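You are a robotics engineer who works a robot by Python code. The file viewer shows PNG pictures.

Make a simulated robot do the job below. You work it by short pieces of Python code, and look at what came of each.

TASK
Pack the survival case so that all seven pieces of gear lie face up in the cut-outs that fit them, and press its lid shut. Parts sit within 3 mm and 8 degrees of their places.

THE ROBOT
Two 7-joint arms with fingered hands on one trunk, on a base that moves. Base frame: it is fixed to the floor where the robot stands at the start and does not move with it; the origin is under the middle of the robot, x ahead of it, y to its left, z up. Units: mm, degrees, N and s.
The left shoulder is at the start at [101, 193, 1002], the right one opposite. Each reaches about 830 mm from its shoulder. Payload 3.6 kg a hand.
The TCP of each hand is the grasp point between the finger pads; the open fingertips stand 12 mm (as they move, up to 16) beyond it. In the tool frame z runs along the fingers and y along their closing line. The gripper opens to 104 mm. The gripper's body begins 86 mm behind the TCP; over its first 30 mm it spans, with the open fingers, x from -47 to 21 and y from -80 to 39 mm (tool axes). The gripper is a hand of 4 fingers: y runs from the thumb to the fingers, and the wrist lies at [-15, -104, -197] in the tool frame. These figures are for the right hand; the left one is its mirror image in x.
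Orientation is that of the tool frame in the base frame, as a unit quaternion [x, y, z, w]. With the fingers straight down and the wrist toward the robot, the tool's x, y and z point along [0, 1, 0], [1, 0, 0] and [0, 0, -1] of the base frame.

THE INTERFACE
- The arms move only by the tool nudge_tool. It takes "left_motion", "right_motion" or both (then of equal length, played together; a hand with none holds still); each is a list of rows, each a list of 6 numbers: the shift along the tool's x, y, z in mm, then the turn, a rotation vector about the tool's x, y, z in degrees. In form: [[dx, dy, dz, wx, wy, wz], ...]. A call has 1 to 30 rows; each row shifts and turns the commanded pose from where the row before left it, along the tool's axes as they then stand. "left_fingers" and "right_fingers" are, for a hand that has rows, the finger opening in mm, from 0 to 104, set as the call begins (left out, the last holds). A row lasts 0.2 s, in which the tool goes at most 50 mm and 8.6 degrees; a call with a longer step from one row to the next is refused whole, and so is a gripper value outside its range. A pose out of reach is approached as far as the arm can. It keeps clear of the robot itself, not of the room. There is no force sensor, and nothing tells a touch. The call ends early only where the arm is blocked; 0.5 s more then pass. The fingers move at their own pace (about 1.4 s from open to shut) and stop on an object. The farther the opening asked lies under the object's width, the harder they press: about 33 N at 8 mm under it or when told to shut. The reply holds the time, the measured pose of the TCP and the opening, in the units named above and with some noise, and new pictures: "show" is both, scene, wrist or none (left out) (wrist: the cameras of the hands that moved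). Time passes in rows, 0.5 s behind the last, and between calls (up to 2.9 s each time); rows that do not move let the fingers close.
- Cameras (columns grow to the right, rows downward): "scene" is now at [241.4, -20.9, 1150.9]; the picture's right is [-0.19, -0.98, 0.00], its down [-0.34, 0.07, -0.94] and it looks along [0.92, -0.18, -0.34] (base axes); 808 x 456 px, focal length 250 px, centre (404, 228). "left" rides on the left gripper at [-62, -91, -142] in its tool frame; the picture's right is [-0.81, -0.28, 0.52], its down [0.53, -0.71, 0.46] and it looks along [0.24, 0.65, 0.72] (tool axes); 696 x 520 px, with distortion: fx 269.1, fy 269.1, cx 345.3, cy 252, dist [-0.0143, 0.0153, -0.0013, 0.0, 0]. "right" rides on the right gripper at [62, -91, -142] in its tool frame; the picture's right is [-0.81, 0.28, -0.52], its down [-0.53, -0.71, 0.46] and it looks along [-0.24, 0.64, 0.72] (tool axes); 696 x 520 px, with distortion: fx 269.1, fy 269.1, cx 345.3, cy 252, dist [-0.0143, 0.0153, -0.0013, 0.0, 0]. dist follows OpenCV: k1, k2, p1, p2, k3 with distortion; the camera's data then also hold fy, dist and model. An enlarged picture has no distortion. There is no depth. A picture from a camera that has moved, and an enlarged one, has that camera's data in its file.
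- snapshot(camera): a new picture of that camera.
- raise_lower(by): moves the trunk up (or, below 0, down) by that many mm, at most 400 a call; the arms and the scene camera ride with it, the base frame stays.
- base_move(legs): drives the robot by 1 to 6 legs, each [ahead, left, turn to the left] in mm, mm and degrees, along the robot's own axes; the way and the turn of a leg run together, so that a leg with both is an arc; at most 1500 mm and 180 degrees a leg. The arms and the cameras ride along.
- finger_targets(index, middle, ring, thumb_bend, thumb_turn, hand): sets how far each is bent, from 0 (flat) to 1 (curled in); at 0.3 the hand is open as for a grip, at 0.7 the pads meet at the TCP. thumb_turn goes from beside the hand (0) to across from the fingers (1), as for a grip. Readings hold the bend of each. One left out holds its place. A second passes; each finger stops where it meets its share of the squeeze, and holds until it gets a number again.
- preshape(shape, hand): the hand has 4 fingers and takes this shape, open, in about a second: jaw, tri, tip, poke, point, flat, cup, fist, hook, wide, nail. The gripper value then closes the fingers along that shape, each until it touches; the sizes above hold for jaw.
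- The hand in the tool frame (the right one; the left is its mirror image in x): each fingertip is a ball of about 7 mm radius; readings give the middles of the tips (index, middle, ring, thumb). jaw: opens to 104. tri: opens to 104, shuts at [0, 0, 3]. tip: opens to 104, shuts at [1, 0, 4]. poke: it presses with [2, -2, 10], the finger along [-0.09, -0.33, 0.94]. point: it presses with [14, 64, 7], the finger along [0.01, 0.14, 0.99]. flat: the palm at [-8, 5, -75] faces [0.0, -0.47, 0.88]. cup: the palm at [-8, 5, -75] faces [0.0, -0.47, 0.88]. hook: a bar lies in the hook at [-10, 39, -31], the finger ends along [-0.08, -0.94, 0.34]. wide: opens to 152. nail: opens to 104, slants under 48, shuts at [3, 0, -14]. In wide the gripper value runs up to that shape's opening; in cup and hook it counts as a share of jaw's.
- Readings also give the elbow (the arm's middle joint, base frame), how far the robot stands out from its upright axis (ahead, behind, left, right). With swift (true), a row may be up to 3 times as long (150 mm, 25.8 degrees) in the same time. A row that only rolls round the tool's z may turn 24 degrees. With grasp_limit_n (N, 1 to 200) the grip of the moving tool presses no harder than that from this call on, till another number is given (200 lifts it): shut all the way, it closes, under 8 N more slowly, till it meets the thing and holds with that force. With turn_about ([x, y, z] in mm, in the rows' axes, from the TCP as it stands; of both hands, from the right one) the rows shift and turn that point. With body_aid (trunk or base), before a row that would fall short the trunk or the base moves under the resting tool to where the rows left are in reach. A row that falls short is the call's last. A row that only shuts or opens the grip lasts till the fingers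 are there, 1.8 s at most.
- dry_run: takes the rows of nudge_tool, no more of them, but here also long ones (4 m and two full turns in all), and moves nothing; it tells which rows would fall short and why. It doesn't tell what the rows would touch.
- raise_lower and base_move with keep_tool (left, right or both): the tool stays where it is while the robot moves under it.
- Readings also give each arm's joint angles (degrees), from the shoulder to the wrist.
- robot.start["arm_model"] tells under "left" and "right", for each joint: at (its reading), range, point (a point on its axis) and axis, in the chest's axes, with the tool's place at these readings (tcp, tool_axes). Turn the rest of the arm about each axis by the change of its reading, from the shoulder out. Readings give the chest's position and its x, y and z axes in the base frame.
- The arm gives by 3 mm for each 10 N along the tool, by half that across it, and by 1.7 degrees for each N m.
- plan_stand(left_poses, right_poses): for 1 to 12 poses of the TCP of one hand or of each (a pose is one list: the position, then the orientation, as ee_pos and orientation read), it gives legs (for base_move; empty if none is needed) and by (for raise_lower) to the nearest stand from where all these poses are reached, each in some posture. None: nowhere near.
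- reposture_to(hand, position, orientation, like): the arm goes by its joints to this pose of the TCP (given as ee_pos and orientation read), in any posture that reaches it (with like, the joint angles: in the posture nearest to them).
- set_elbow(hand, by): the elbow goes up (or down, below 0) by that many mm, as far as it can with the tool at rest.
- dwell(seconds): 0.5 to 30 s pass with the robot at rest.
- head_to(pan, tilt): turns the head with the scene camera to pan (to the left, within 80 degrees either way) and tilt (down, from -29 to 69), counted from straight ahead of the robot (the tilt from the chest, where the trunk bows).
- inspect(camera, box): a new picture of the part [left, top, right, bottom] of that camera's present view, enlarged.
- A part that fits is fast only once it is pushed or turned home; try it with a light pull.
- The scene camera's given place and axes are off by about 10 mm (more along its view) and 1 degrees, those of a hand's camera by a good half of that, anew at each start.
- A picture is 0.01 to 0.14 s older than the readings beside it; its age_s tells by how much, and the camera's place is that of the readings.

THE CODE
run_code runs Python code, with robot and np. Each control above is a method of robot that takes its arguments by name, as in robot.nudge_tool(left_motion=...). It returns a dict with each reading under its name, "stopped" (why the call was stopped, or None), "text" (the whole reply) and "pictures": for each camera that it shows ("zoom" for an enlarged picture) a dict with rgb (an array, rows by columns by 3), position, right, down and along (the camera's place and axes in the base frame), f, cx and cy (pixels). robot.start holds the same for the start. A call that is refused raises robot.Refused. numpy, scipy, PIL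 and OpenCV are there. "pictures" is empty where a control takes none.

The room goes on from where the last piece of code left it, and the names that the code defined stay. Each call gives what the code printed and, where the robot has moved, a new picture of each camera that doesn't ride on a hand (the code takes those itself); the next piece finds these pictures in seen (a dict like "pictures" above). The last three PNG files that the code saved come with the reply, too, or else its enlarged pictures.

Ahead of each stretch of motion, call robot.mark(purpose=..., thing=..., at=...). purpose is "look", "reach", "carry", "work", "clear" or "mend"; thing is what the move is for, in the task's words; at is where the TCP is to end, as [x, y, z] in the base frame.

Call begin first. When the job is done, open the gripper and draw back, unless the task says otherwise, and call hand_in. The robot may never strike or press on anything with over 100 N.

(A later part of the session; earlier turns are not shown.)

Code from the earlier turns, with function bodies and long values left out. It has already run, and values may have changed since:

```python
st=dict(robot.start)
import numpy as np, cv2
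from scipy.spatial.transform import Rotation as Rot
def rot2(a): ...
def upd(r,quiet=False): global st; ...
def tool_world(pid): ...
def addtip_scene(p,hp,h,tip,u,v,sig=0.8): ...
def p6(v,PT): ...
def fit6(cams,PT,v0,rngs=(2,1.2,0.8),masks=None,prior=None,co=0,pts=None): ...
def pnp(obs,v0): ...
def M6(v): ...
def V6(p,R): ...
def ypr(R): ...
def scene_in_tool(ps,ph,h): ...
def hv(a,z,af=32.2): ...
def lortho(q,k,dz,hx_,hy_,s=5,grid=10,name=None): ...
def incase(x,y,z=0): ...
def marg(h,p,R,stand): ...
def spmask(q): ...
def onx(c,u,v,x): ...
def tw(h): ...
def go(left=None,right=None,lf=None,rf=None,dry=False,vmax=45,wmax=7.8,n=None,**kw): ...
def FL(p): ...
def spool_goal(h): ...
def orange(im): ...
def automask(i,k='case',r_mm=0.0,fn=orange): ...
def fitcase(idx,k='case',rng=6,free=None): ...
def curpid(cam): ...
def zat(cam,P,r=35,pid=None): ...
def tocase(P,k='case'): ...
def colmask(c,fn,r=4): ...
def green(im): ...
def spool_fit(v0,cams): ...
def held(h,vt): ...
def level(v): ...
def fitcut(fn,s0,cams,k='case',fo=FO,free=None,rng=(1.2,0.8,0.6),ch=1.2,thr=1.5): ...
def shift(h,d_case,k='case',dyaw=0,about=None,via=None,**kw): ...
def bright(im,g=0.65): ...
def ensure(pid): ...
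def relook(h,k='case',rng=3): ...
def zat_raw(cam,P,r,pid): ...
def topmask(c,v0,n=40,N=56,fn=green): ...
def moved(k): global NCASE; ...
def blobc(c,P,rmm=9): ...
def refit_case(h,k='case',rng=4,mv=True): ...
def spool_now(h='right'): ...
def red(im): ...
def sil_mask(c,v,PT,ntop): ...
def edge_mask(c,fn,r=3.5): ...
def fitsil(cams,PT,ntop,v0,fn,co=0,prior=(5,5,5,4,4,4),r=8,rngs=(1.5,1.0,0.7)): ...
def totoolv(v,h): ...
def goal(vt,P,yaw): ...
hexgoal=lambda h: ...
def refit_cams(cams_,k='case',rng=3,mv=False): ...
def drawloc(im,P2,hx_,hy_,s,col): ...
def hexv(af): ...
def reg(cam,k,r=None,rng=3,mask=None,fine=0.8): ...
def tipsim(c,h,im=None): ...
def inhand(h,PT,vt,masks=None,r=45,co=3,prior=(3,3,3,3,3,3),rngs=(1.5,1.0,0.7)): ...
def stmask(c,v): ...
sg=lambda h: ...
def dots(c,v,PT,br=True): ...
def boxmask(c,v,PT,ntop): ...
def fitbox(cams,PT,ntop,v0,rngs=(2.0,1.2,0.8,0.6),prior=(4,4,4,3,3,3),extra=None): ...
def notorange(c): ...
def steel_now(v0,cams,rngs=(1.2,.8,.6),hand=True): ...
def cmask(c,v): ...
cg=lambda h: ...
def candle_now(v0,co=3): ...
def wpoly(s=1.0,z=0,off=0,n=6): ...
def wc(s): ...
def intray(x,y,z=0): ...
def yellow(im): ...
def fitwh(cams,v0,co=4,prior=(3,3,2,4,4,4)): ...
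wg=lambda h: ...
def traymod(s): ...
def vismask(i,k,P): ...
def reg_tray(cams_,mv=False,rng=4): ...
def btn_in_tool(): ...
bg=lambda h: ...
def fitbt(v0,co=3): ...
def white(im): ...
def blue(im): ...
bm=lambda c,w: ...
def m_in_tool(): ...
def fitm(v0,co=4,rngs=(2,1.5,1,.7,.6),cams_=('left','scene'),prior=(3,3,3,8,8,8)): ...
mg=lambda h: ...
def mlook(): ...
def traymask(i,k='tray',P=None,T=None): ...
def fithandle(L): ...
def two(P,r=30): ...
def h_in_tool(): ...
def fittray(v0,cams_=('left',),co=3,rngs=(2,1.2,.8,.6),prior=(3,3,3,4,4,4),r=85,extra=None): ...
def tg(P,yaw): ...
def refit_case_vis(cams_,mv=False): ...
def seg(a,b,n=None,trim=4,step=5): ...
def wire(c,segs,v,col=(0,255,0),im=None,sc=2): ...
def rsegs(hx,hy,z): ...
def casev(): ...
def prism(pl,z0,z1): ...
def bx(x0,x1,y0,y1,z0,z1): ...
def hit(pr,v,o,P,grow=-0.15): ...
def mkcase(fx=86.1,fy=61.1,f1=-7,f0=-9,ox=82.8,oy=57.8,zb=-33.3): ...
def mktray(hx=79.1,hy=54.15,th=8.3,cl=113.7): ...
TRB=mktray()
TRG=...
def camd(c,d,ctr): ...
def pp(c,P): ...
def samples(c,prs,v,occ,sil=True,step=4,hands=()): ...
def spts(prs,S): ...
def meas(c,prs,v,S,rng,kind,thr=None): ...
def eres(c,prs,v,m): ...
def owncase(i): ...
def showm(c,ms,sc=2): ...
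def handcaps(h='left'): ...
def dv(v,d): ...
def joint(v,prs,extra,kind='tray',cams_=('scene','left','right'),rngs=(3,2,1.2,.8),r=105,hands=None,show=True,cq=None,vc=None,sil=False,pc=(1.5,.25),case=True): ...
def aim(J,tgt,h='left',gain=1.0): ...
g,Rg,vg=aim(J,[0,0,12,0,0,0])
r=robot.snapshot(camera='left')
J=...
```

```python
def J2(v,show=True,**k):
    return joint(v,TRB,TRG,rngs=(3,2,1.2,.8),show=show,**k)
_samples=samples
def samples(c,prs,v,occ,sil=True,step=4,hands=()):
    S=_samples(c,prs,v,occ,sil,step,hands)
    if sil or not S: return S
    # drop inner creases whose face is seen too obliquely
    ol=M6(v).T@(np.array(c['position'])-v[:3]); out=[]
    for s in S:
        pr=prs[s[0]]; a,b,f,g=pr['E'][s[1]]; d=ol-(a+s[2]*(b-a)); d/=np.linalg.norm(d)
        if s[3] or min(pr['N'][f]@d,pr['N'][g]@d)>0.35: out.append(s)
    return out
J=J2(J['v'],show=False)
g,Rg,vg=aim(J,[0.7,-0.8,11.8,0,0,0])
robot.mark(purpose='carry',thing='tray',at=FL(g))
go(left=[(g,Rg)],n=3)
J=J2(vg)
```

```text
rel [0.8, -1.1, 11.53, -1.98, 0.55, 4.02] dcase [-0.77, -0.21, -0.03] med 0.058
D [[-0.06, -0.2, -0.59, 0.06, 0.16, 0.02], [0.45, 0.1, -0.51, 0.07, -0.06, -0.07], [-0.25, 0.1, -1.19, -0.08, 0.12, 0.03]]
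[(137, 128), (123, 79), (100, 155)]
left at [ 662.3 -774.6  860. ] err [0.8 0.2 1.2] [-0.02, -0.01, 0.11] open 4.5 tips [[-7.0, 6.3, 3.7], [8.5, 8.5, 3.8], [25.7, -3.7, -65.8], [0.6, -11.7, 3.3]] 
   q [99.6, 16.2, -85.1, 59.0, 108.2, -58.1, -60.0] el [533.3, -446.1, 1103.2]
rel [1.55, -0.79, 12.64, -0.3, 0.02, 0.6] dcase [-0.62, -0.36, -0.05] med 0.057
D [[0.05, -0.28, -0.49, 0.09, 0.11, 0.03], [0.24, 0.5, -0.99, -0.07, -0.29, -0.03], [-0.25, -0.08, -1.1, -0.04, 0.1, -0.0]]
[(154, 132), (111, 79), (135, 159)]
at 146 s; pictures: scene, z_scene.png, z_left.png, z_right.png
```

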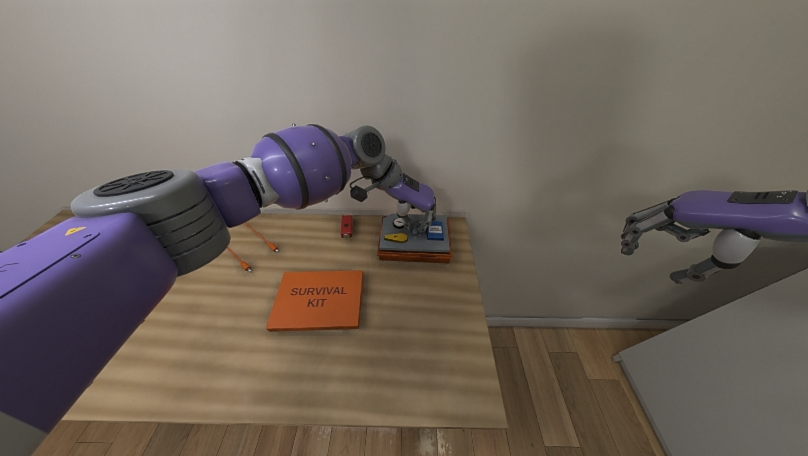

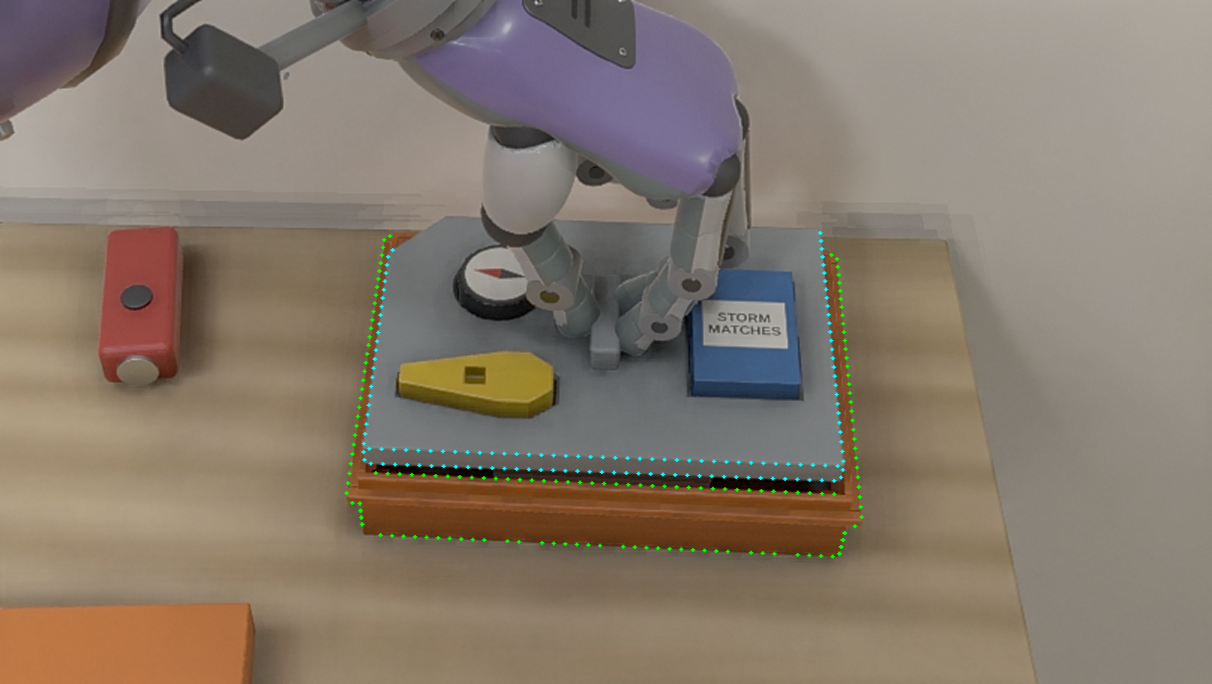

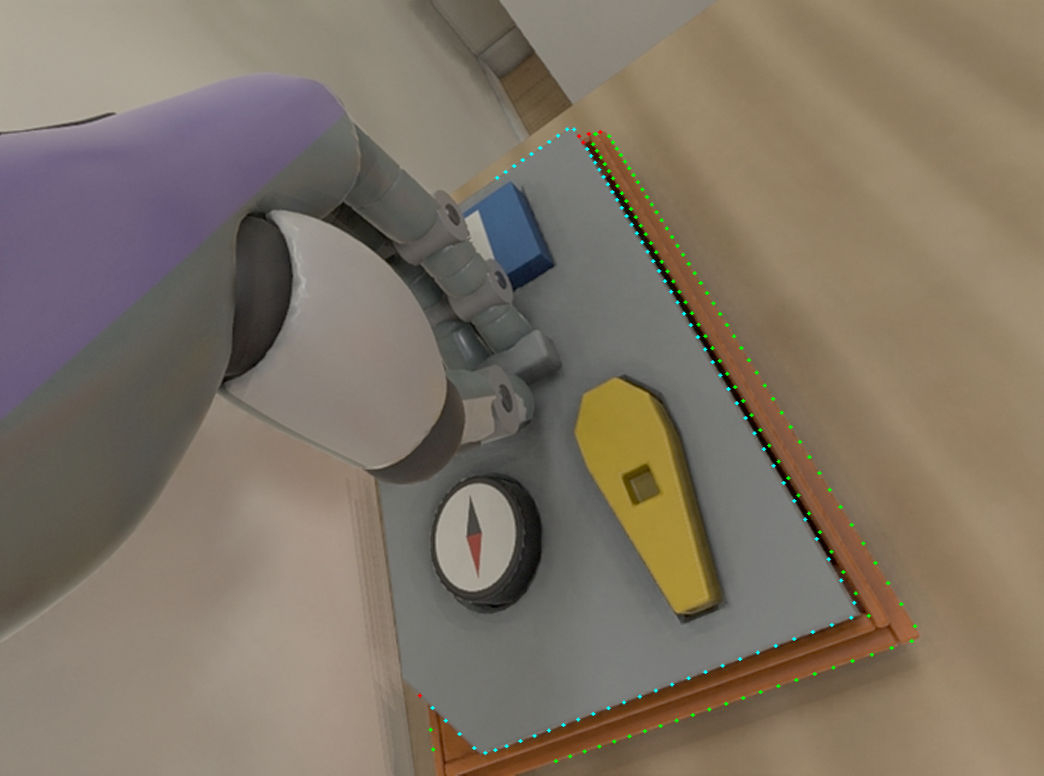

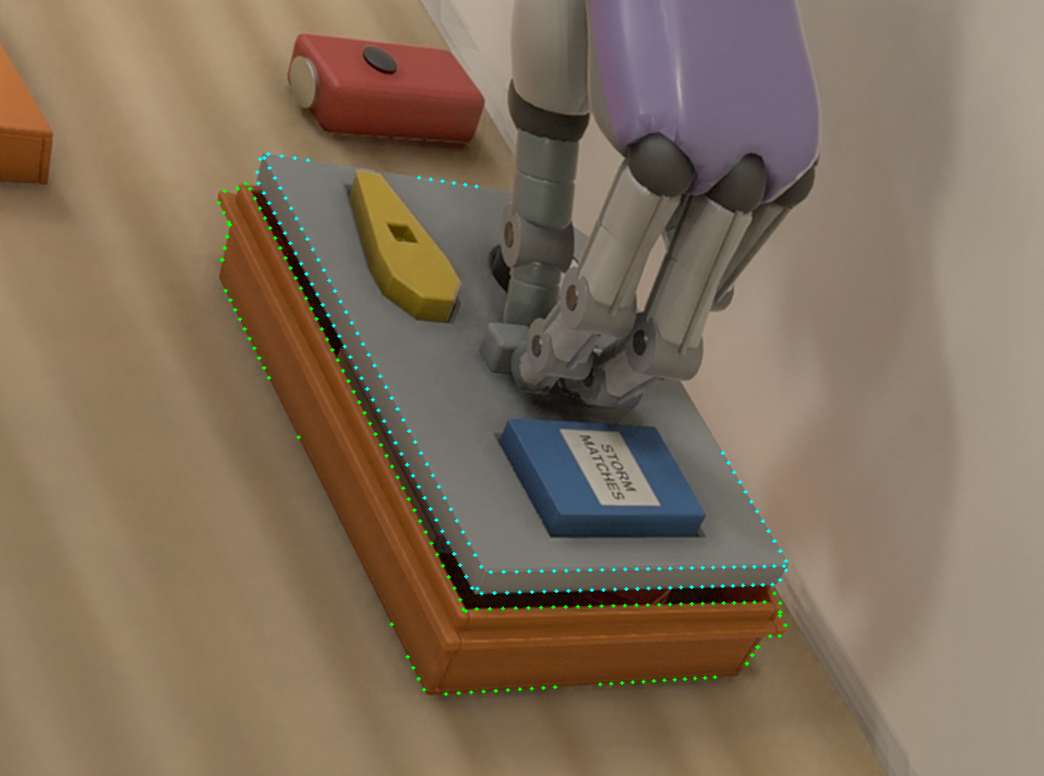

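```python
J=J2(J['v'],show=False)
g,Rg,vg=aim(J,[0.25,-0.1,10.0,0,0,0.05])
robot.mark(purpose='carry',thing='tray',at=FL(g))
go(left=[(g,Rg)],n=2)
J=J2(vg,show=False)
```

```text
rel [1.56, -0.78, 12.6, -0.25, 0.0, 0.62] dcase [-0.69, -0.51, -0.06] med 0.057
D [[-0.03, -0.38, -0.52, 0.06, 0.1, 0.01], [0.17, 0.36, -1.02, -0.15, -0.36, -0.04], [-0.1, 0.04, -1.37, 0.03, 0.11, 0.03]]
[(152, 132), (106, 79), (108, 159)]
left at [ 660.7 -775.6  856.4] err [-0.5  0.1 -1. ] [0.14, 0.4, 0.1] open 3.2 tips [[-9.4, 7.2, 3.4], [5.3, 7.3, 3.8], [25.7, -3.7, -65.8], [-0.9, -12.4, 2.9]] 
   q [99.4, 15.6, -84.9, 57.8, 108.7, -58.8, -60.8] el [531.3, -451.7, 1099.4]
rel [0.45, 1.89, 10.26, 0.59, 0.75, -0.4] dcase [-0.69, -0.39, -0.02] med 0.043
D [[0.04, -0.29, -0.66, -0.03, 0.1, 0.01], [0.26, 0.56, 0.36, -1.01, -1.22, -0.02], [-0.25, -0.08, -1.31, -0.11, 0.1, 0.02]]
[(110, 132), (70, 81), (108, 159)]
at 147 s; pictures: scene, 1272_zoom.png, 1274_zoom.png, 1276_zoom.png
```

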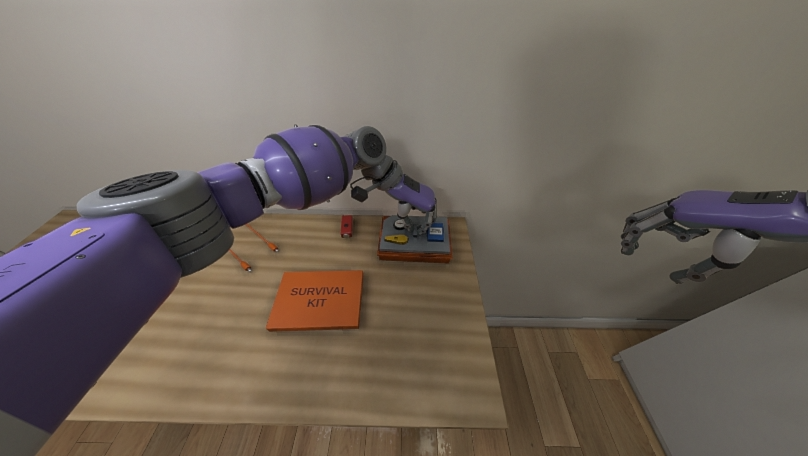

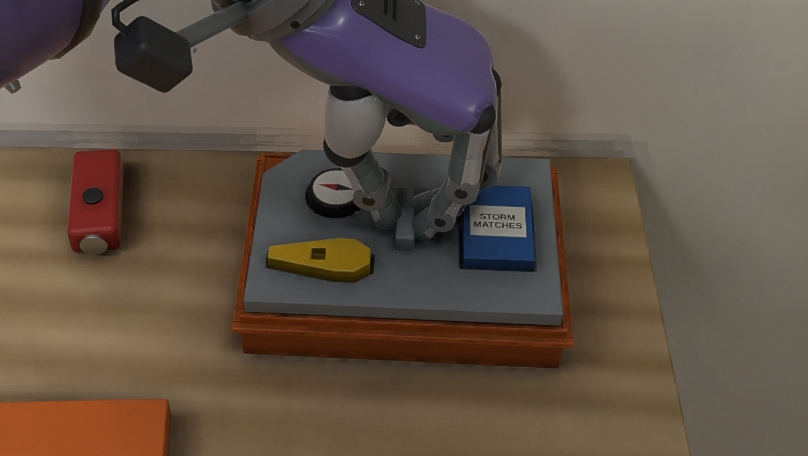

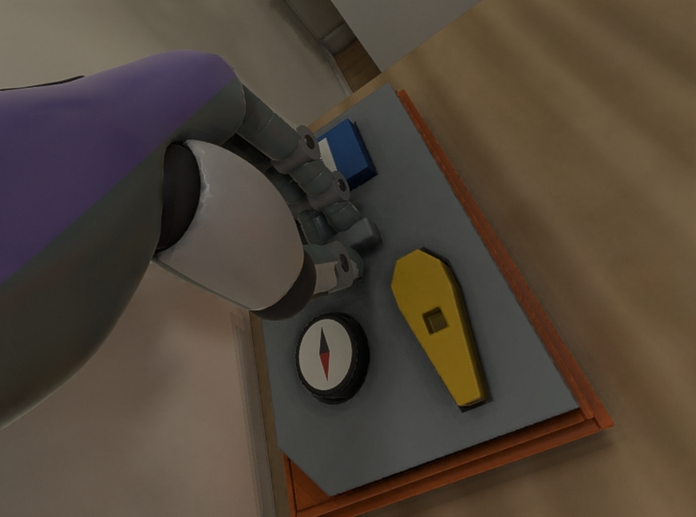

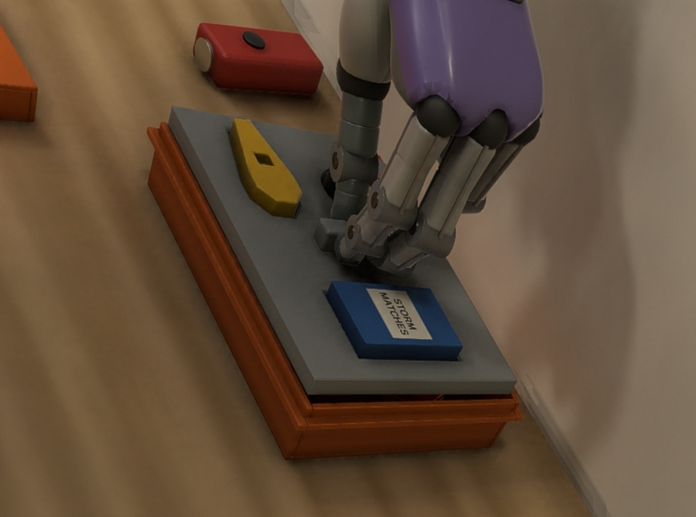

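```python
J=J2(J['v'],show=True)
```

```text
rel [0.45, 1.9, 10.25, 0.64, 0.74, -0.4] dcase [-0.78, -0.48, -0.03] med 0.042
D [[-0.03, -0.42, -0.66, -0.02, 0.08, 0.01], [0.2, 0.5, 0.37, -0.94, -1.19, -0.03], [-0.11, 0.0, -1.55, -0.07, 0.12, 0.02]]
[(115, 132), (70, 81), (85, 159)]
at 147 s; pictures: z_scene.png, z_left.png, z_right.png
```

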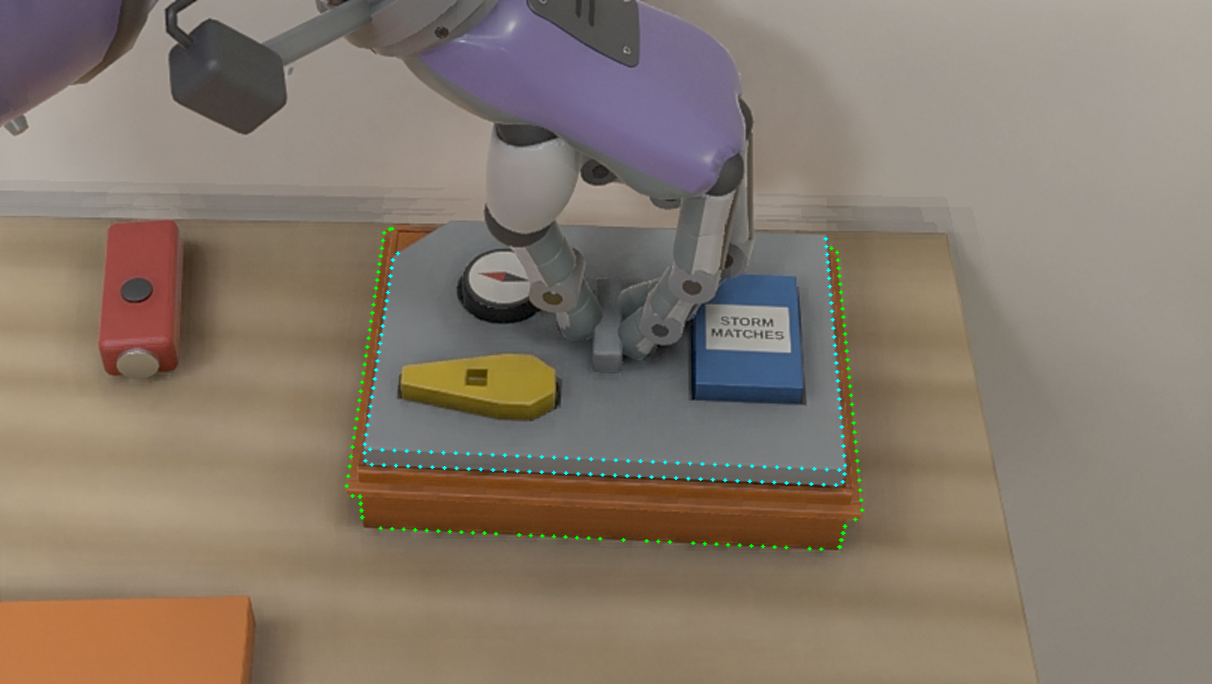

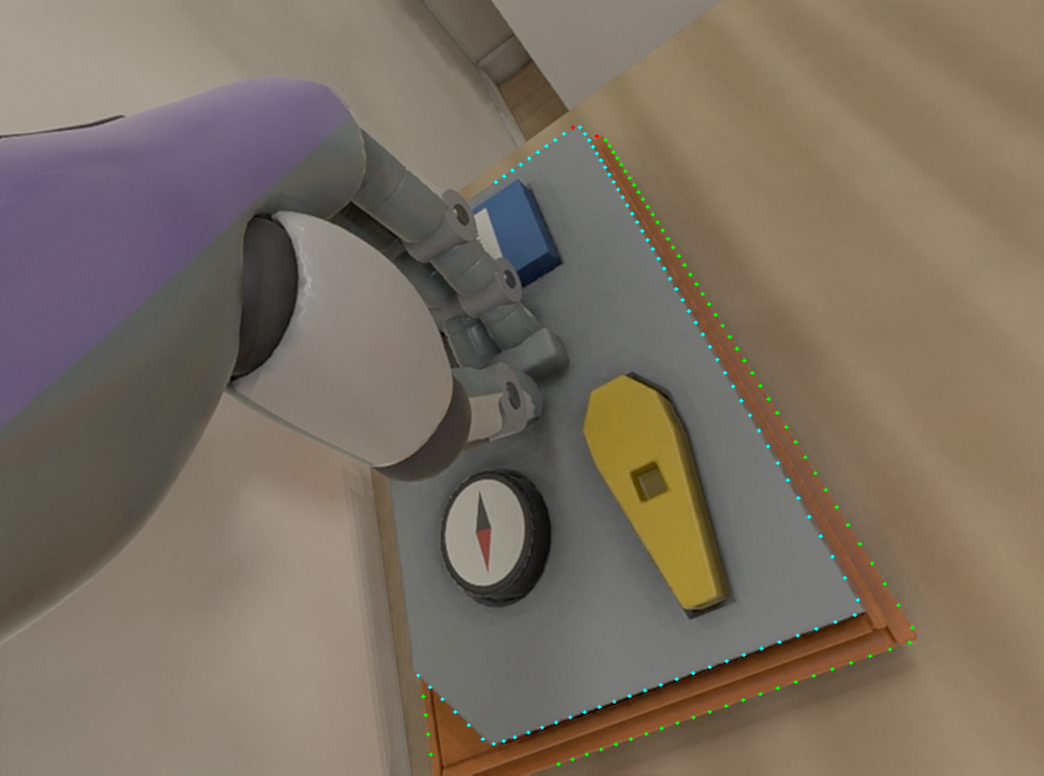

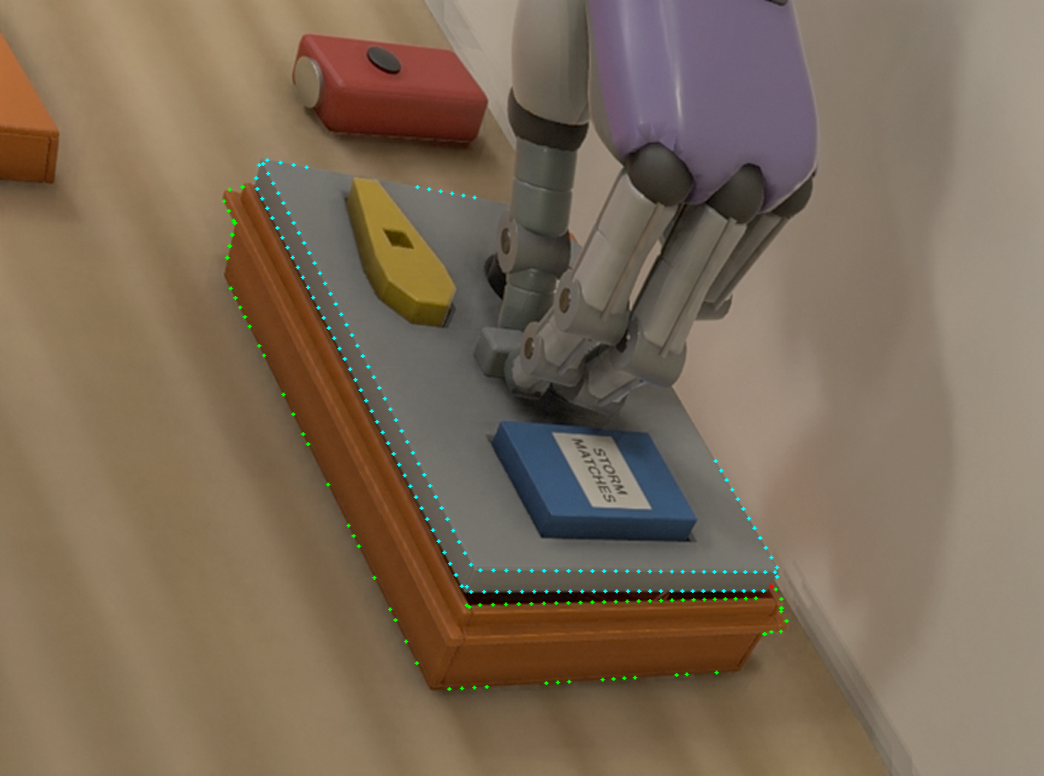

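```python
upd(robot.dwell(seconds=0.5),True); print(st['time_s'],st['left_opening'],st['left_fingertips'])
J=J2(J['v'],show=False)
Jb=J2(J['v'],show=False,cams_=('scene','right'))
```

```text
147.1 3.2 [[-9.4, 7.2, 3.4], [5.3, 7.3, 3.8], [25.7, -3.7, -65.8], [-0.9, -12.4, 2.9]]
rel [0.3, 1.8, 9.93, 0.57, 0.68, -0.38] dcase [-0.72, -0.43, -0.03] med 0.041
D [[-0.02, -0.37, -0.58, 0.0, 0.1, 0.01], [0.37, 0.63, 0.21, -0.89, -1.16, -0.02], [-0.26, -0.05, -1.21, -0.08, 0.11, 0.0]]
[(112, 132), (70, 76), (80, 159)]
rel [0.28, 1.96, 10.11, 0.55, 0.57, -0.3] dcase [-0.49, -0.21, -0.06] med 0.039
D [[0.16, -0.15, -0.54, 0.03, 0.05, 0.01], [-0.13, 0.16, -1.09, -0.05, 0.06, -0.0]]
[(112, 132), (83, 159)]
at 147 s; pictures: scene, 1292_zoom.png, 1295_zoom.png, 1297_zoom.png
```

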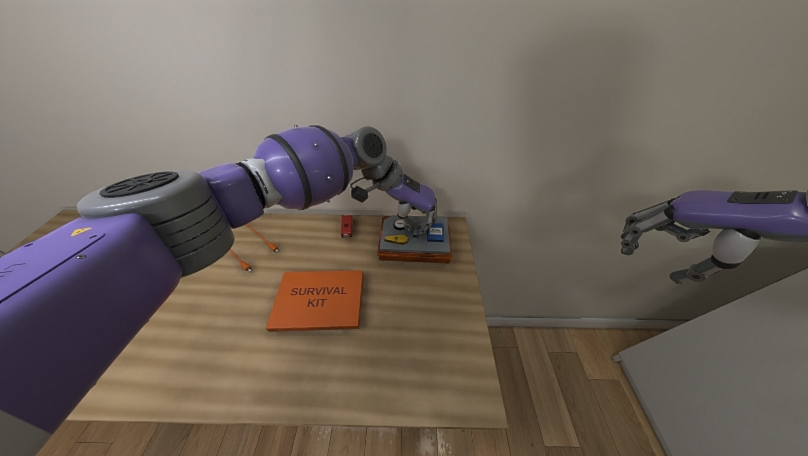

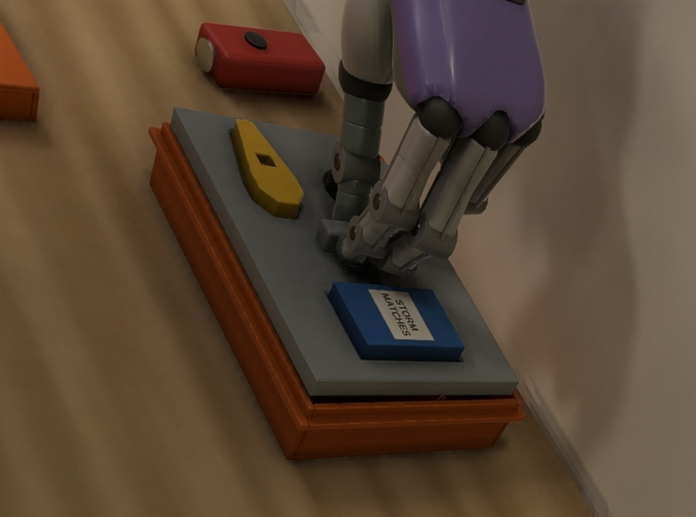

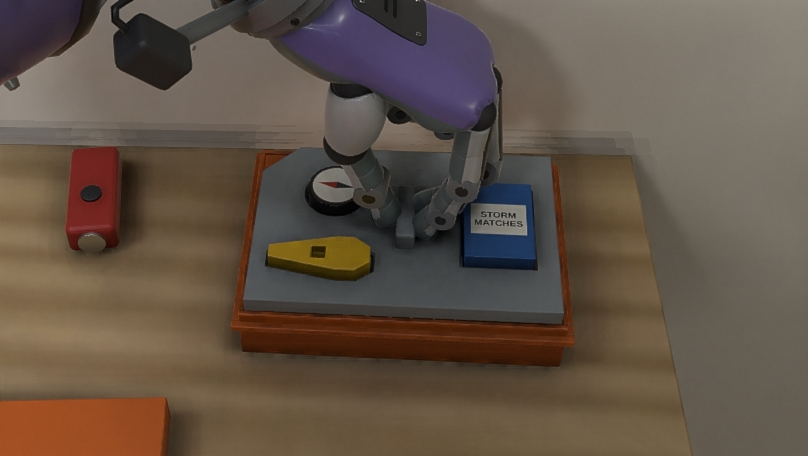

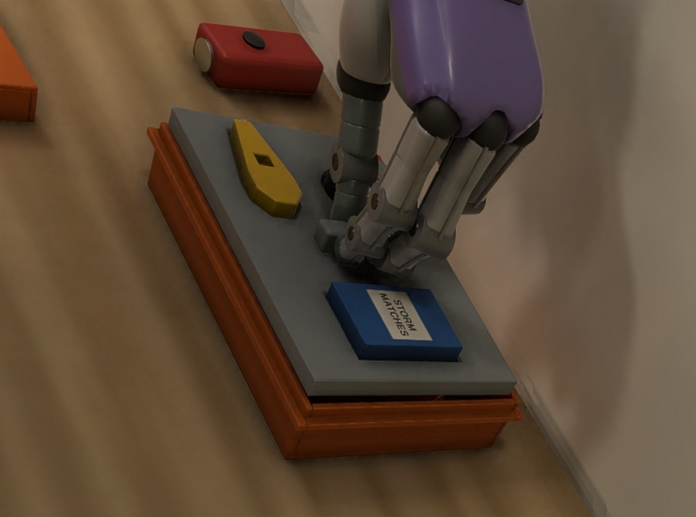

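```python
g1,R1,_=aim(J,[0.0,-0.25,10.2,0.1,0.1,0.0]); g2,R2,vg=aim(J,[0.0,-0.25,5.2,0.1,0.1,0.0])
p,R=tw('left')
def rowsto(p,R,way):
    o=[]
    for q,Q in way:
        o.append([float(x) for x in np.r_[R.T@(q-p),np.degrees(Rot.from_matrix(R.T@Q).as_rotvec())]]); p,R=q,Q
    return o
rows=rowsto(p,R,[(g1,R1),(g1,R1),((g1+g2)/2,R1),(g2,R2)]); print(np.round(rows,2))
robot.mark(purpose='carry',thing='tray',at=FL(g2))
upd(robot.nudge_tool(left_motion=rows),True); print(tw('left')[0]-g2,st['left_opening'],st['left_fingertips'])
J=J2(vg,cams_=('scene','left','right'))
```

```text
[[ 1.9  0.5 -0.2  0.6  0.5 -0.4]
 [ 0.   0.   0.   0.   0.   0. ]
 [-0.  -0.   2.5  0.   0.   0. ]
 [-0.  -0.   2.5  0.   0.   0. ]]
[-1.4  1.   3.2] 4.8 [[-9.0, 7.7, 3.5], [11.9, 6.5, 4.2], [25.7, -3.7, -65.8], [-0.2, -12.0, 3.7]]
rel [-0.19, -0.24, 4.9, -0.45, -3.45, 3.33] dcase [-0.73, -0.24, -0.06] med 0.06
D [[0.03, -0.15, -0.63, 0.08, 0.04, 0.01], [0.57, 0.27, 0.65, -0.82, -0.44, -0.09], [-0.56, -0.08, -0.75, 0.03, 0.04, 0.06]]
[(133, 45), (102, 36), (81, 52)]
at 148 s; pictures: scene, z_scene.png, z_left.png, z_right.png
```

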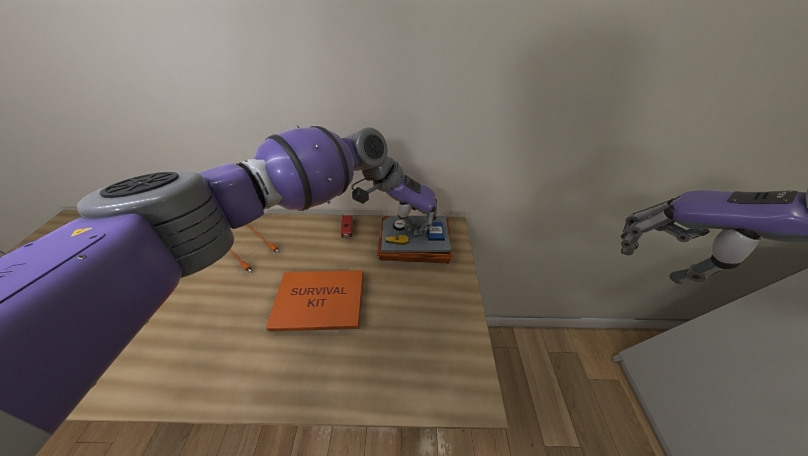

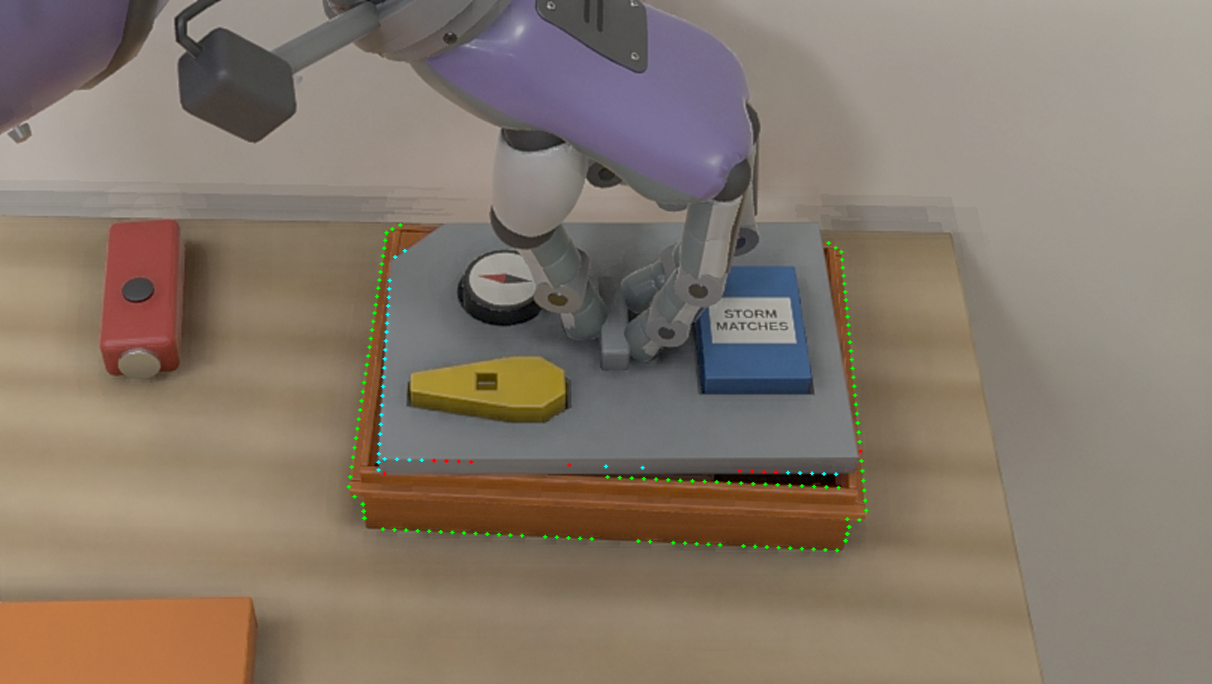

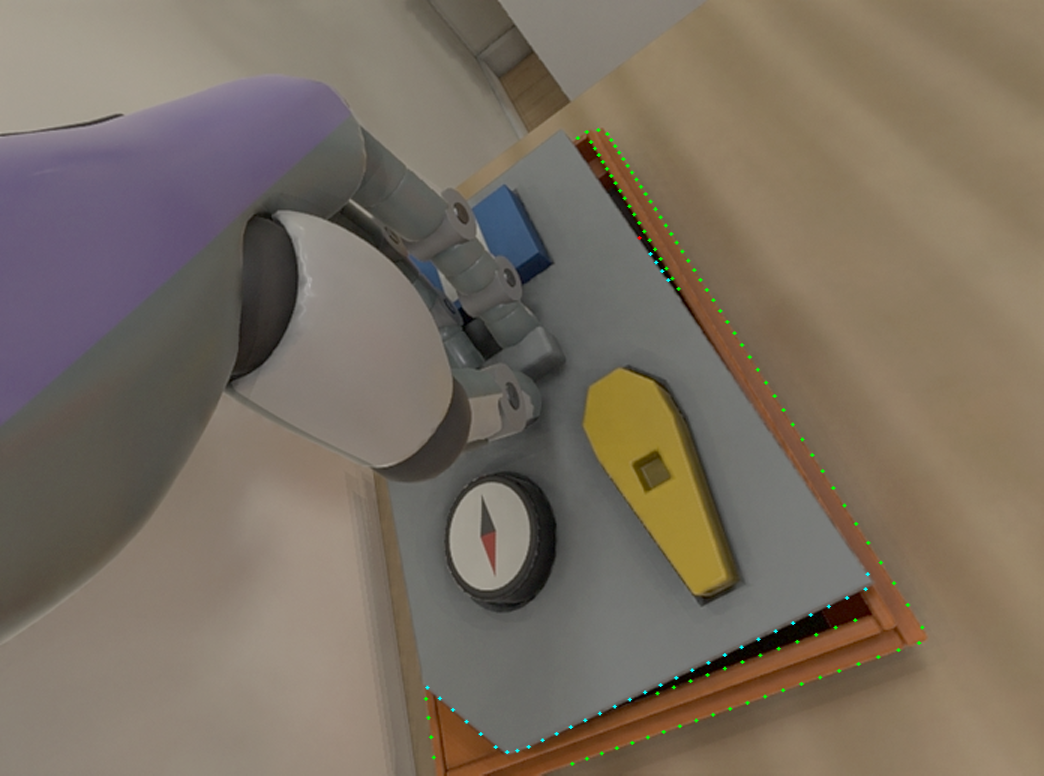

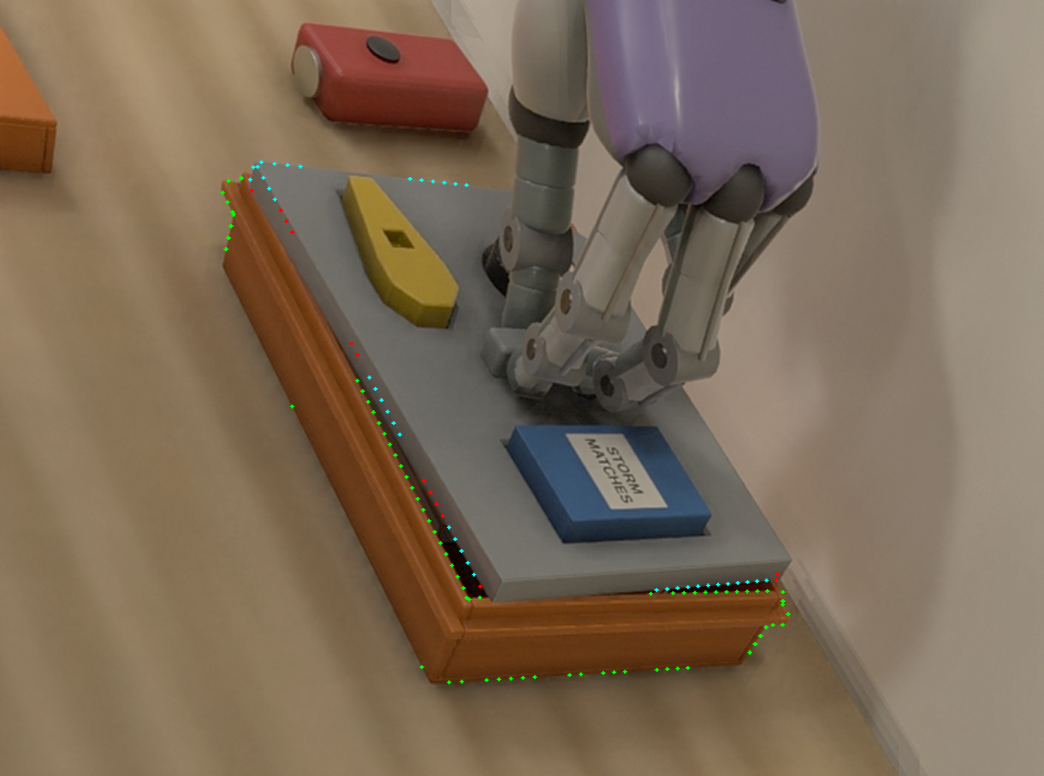

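```python
def relv(rel,vc=None):
    vc=J['vc'] if vc is None else vc; rel=np.array(rel,float); return V6(vc[:3]+M6(vc)@rel[:3],M6(vc)@M6(rel))
J=J2(relv([-1,-0.5,9,-0.5,0,4]),cams_=('scene','right'),show=False)
J=J2(J['v'])
```

```text
rel [-0.07, -0.34, 8.96, -0.08, -0.13, 3.55] dcase [-0.46, -0.18, -0.05] med 0.059
D [[0.22, -0.04, -0.5, 0.07, 0.08, 0.0], [-0.18, 0.05, -0.93, -0.04, 0.08, -0.0]]
[(130, 125), (95, 127)]
rel [-0.07, -0.4, 8.89, -0.06, -0.1, 3.51] dcase [-0.68, -0.27, -0.03] med 0.051
D [[-0.04, -0.12, -0.49, 0.06, 0.12, 0.02], [0.63, 0.13, 0.44, 0.01, -0.12, -0.04], [-0.35, 0.01, -1.03, -0.05, 0.11, 0.02]]
[(129, 108), (106, 58), (115, 123)]
at 148 s; pictures: z_scene.png, z_left.png, z_right.png
```

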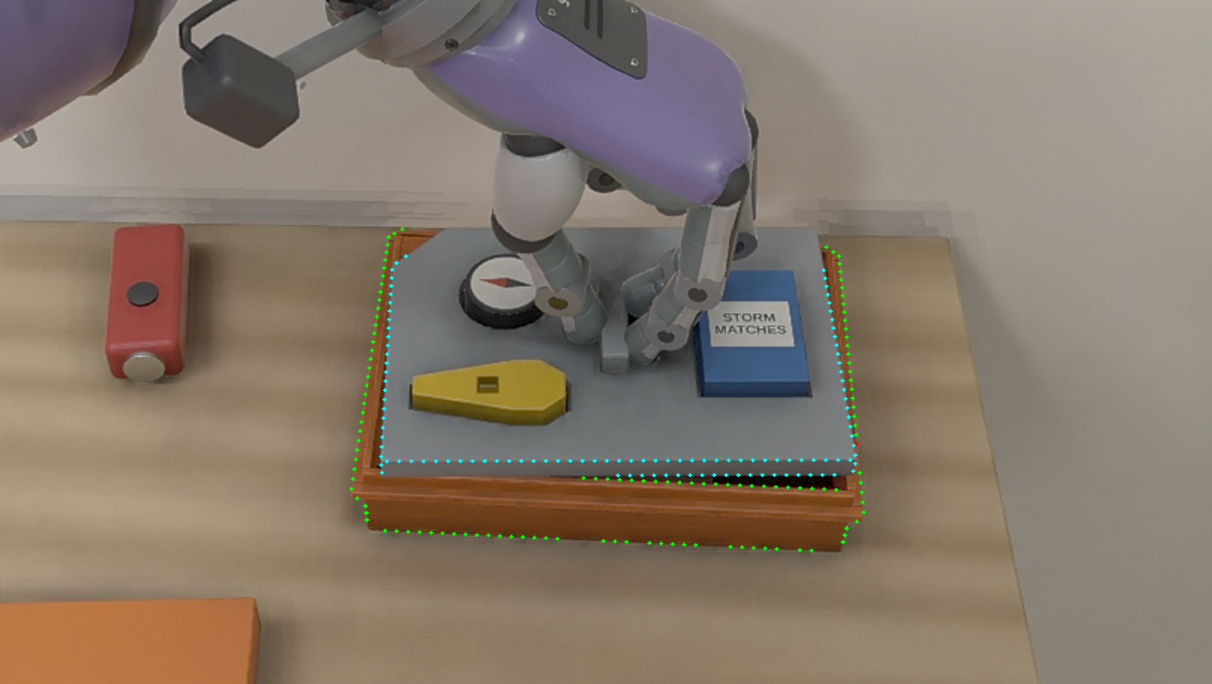

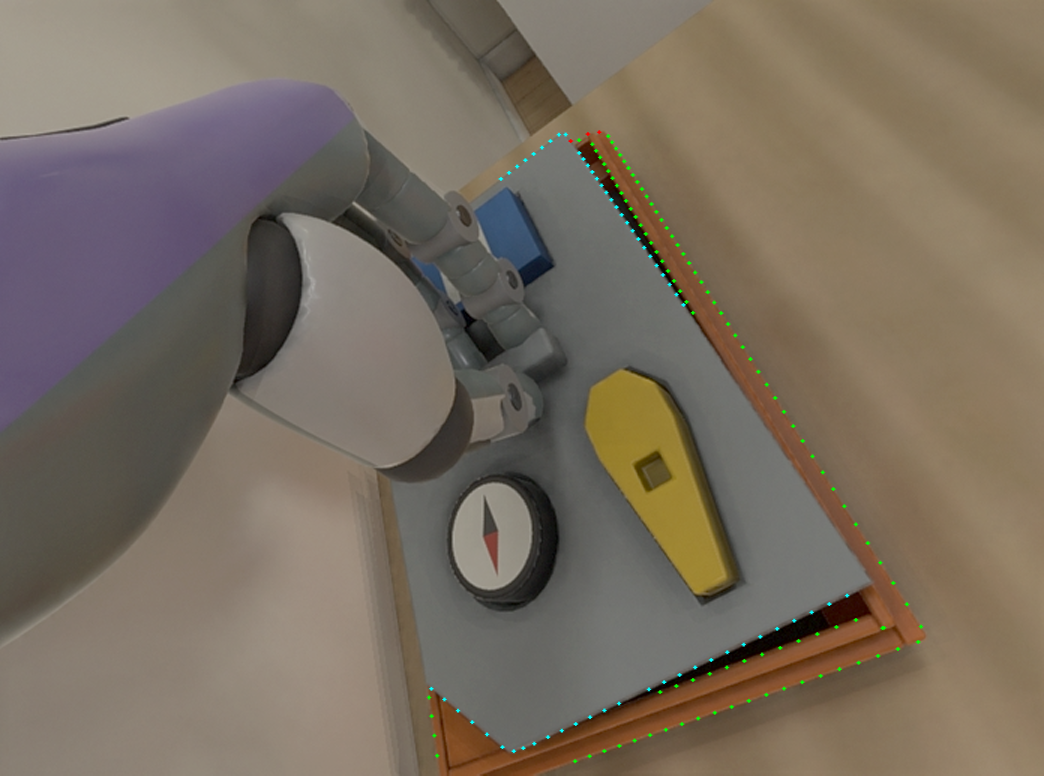

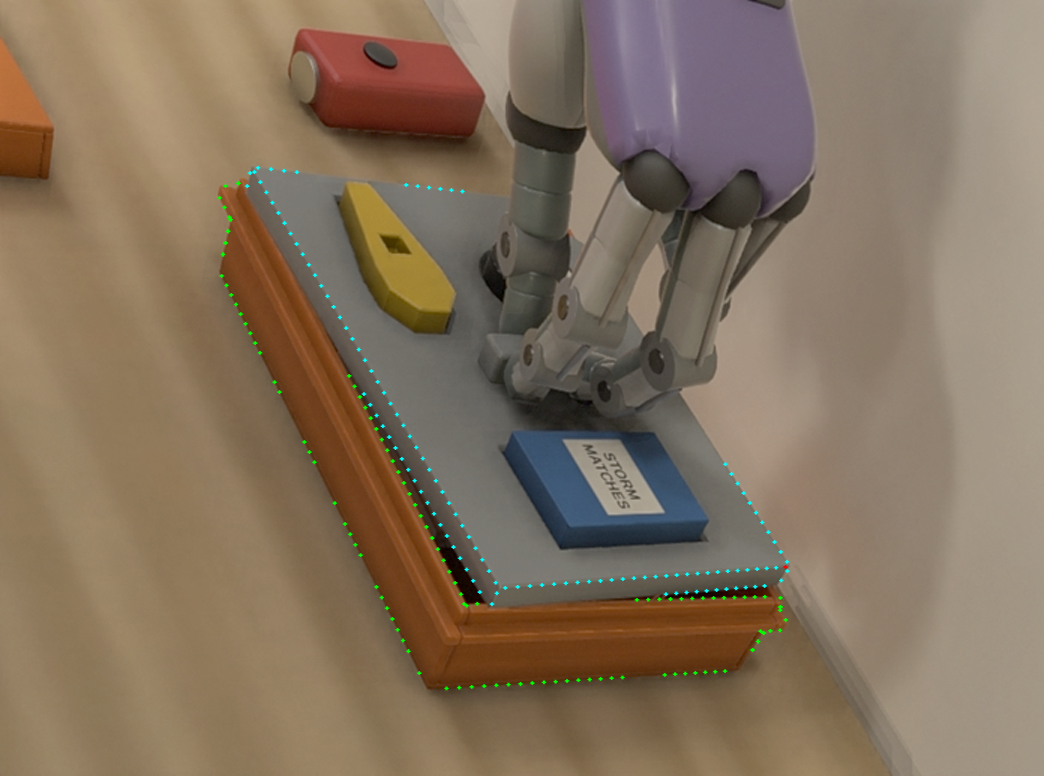

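```python
p,R=tw('left'); ctr=J['v'][:3]; Rz=rot2(-3.5)
up=np.array([0,0,3.3]); g=Rz@(p-ctr)+ctr+up
rows=rowsto(p,R,[(p+up*0.5,R),(p+up,R),((p+up+g)/2,rot2(-1.75)@R),(g,Rz@R)])
robot.mark(purpose='mend',thing='tray',at=FL(g-up))
upd(robot.nudge_tool(left_motion=rows,grasp_limit_n=8),True); print(tw('left')[0]-p,st['left_opening'],st['left_fingertips'])
J=J2(relv([0,0,9,0,0,0.5]),cams_=('scene','right'),show=False)
J=J2(J['v'])
```

```text
[0.5 1.2 1.8] 5.0 [[-9.1, 8.7, 4.0], [8.9, 6.4, 4.7], [25.7, -3.7, -65.8], [-1.4, -12.4, 3.0]]
rel [-0.14, 1.11, 8.92, -0.08, -0.12, 3.35] dcase [-0.58, -0.16, -0.07] med 0.056
D [[0.19, -0.06, -0.56, 0.11, 0.08, 0.01], [-0.15, 0.07, -1.18, -0.07, 0.08, -0.01]]
[(125, 115), (93, 124)]
rel [-0.15, 1.08, 8.92, -0.07, -0.05, 3.26] dcase [-0.65, 0.06, -0.04] med 0.052
D [[0.12, 0.14, -0.55, 0.06, 0.08, 0.03], [0.13, -0.59, -0.92, 0.02, -0.06, 0.01], [-0.22, 0.25, -1.16, -0.12, 0.11, -0.04]]
[(124, 108), (94, 57), (94, 123)]
at 150 s; pictures: scene, z_scene.png, z_left.png, z_right.png
```

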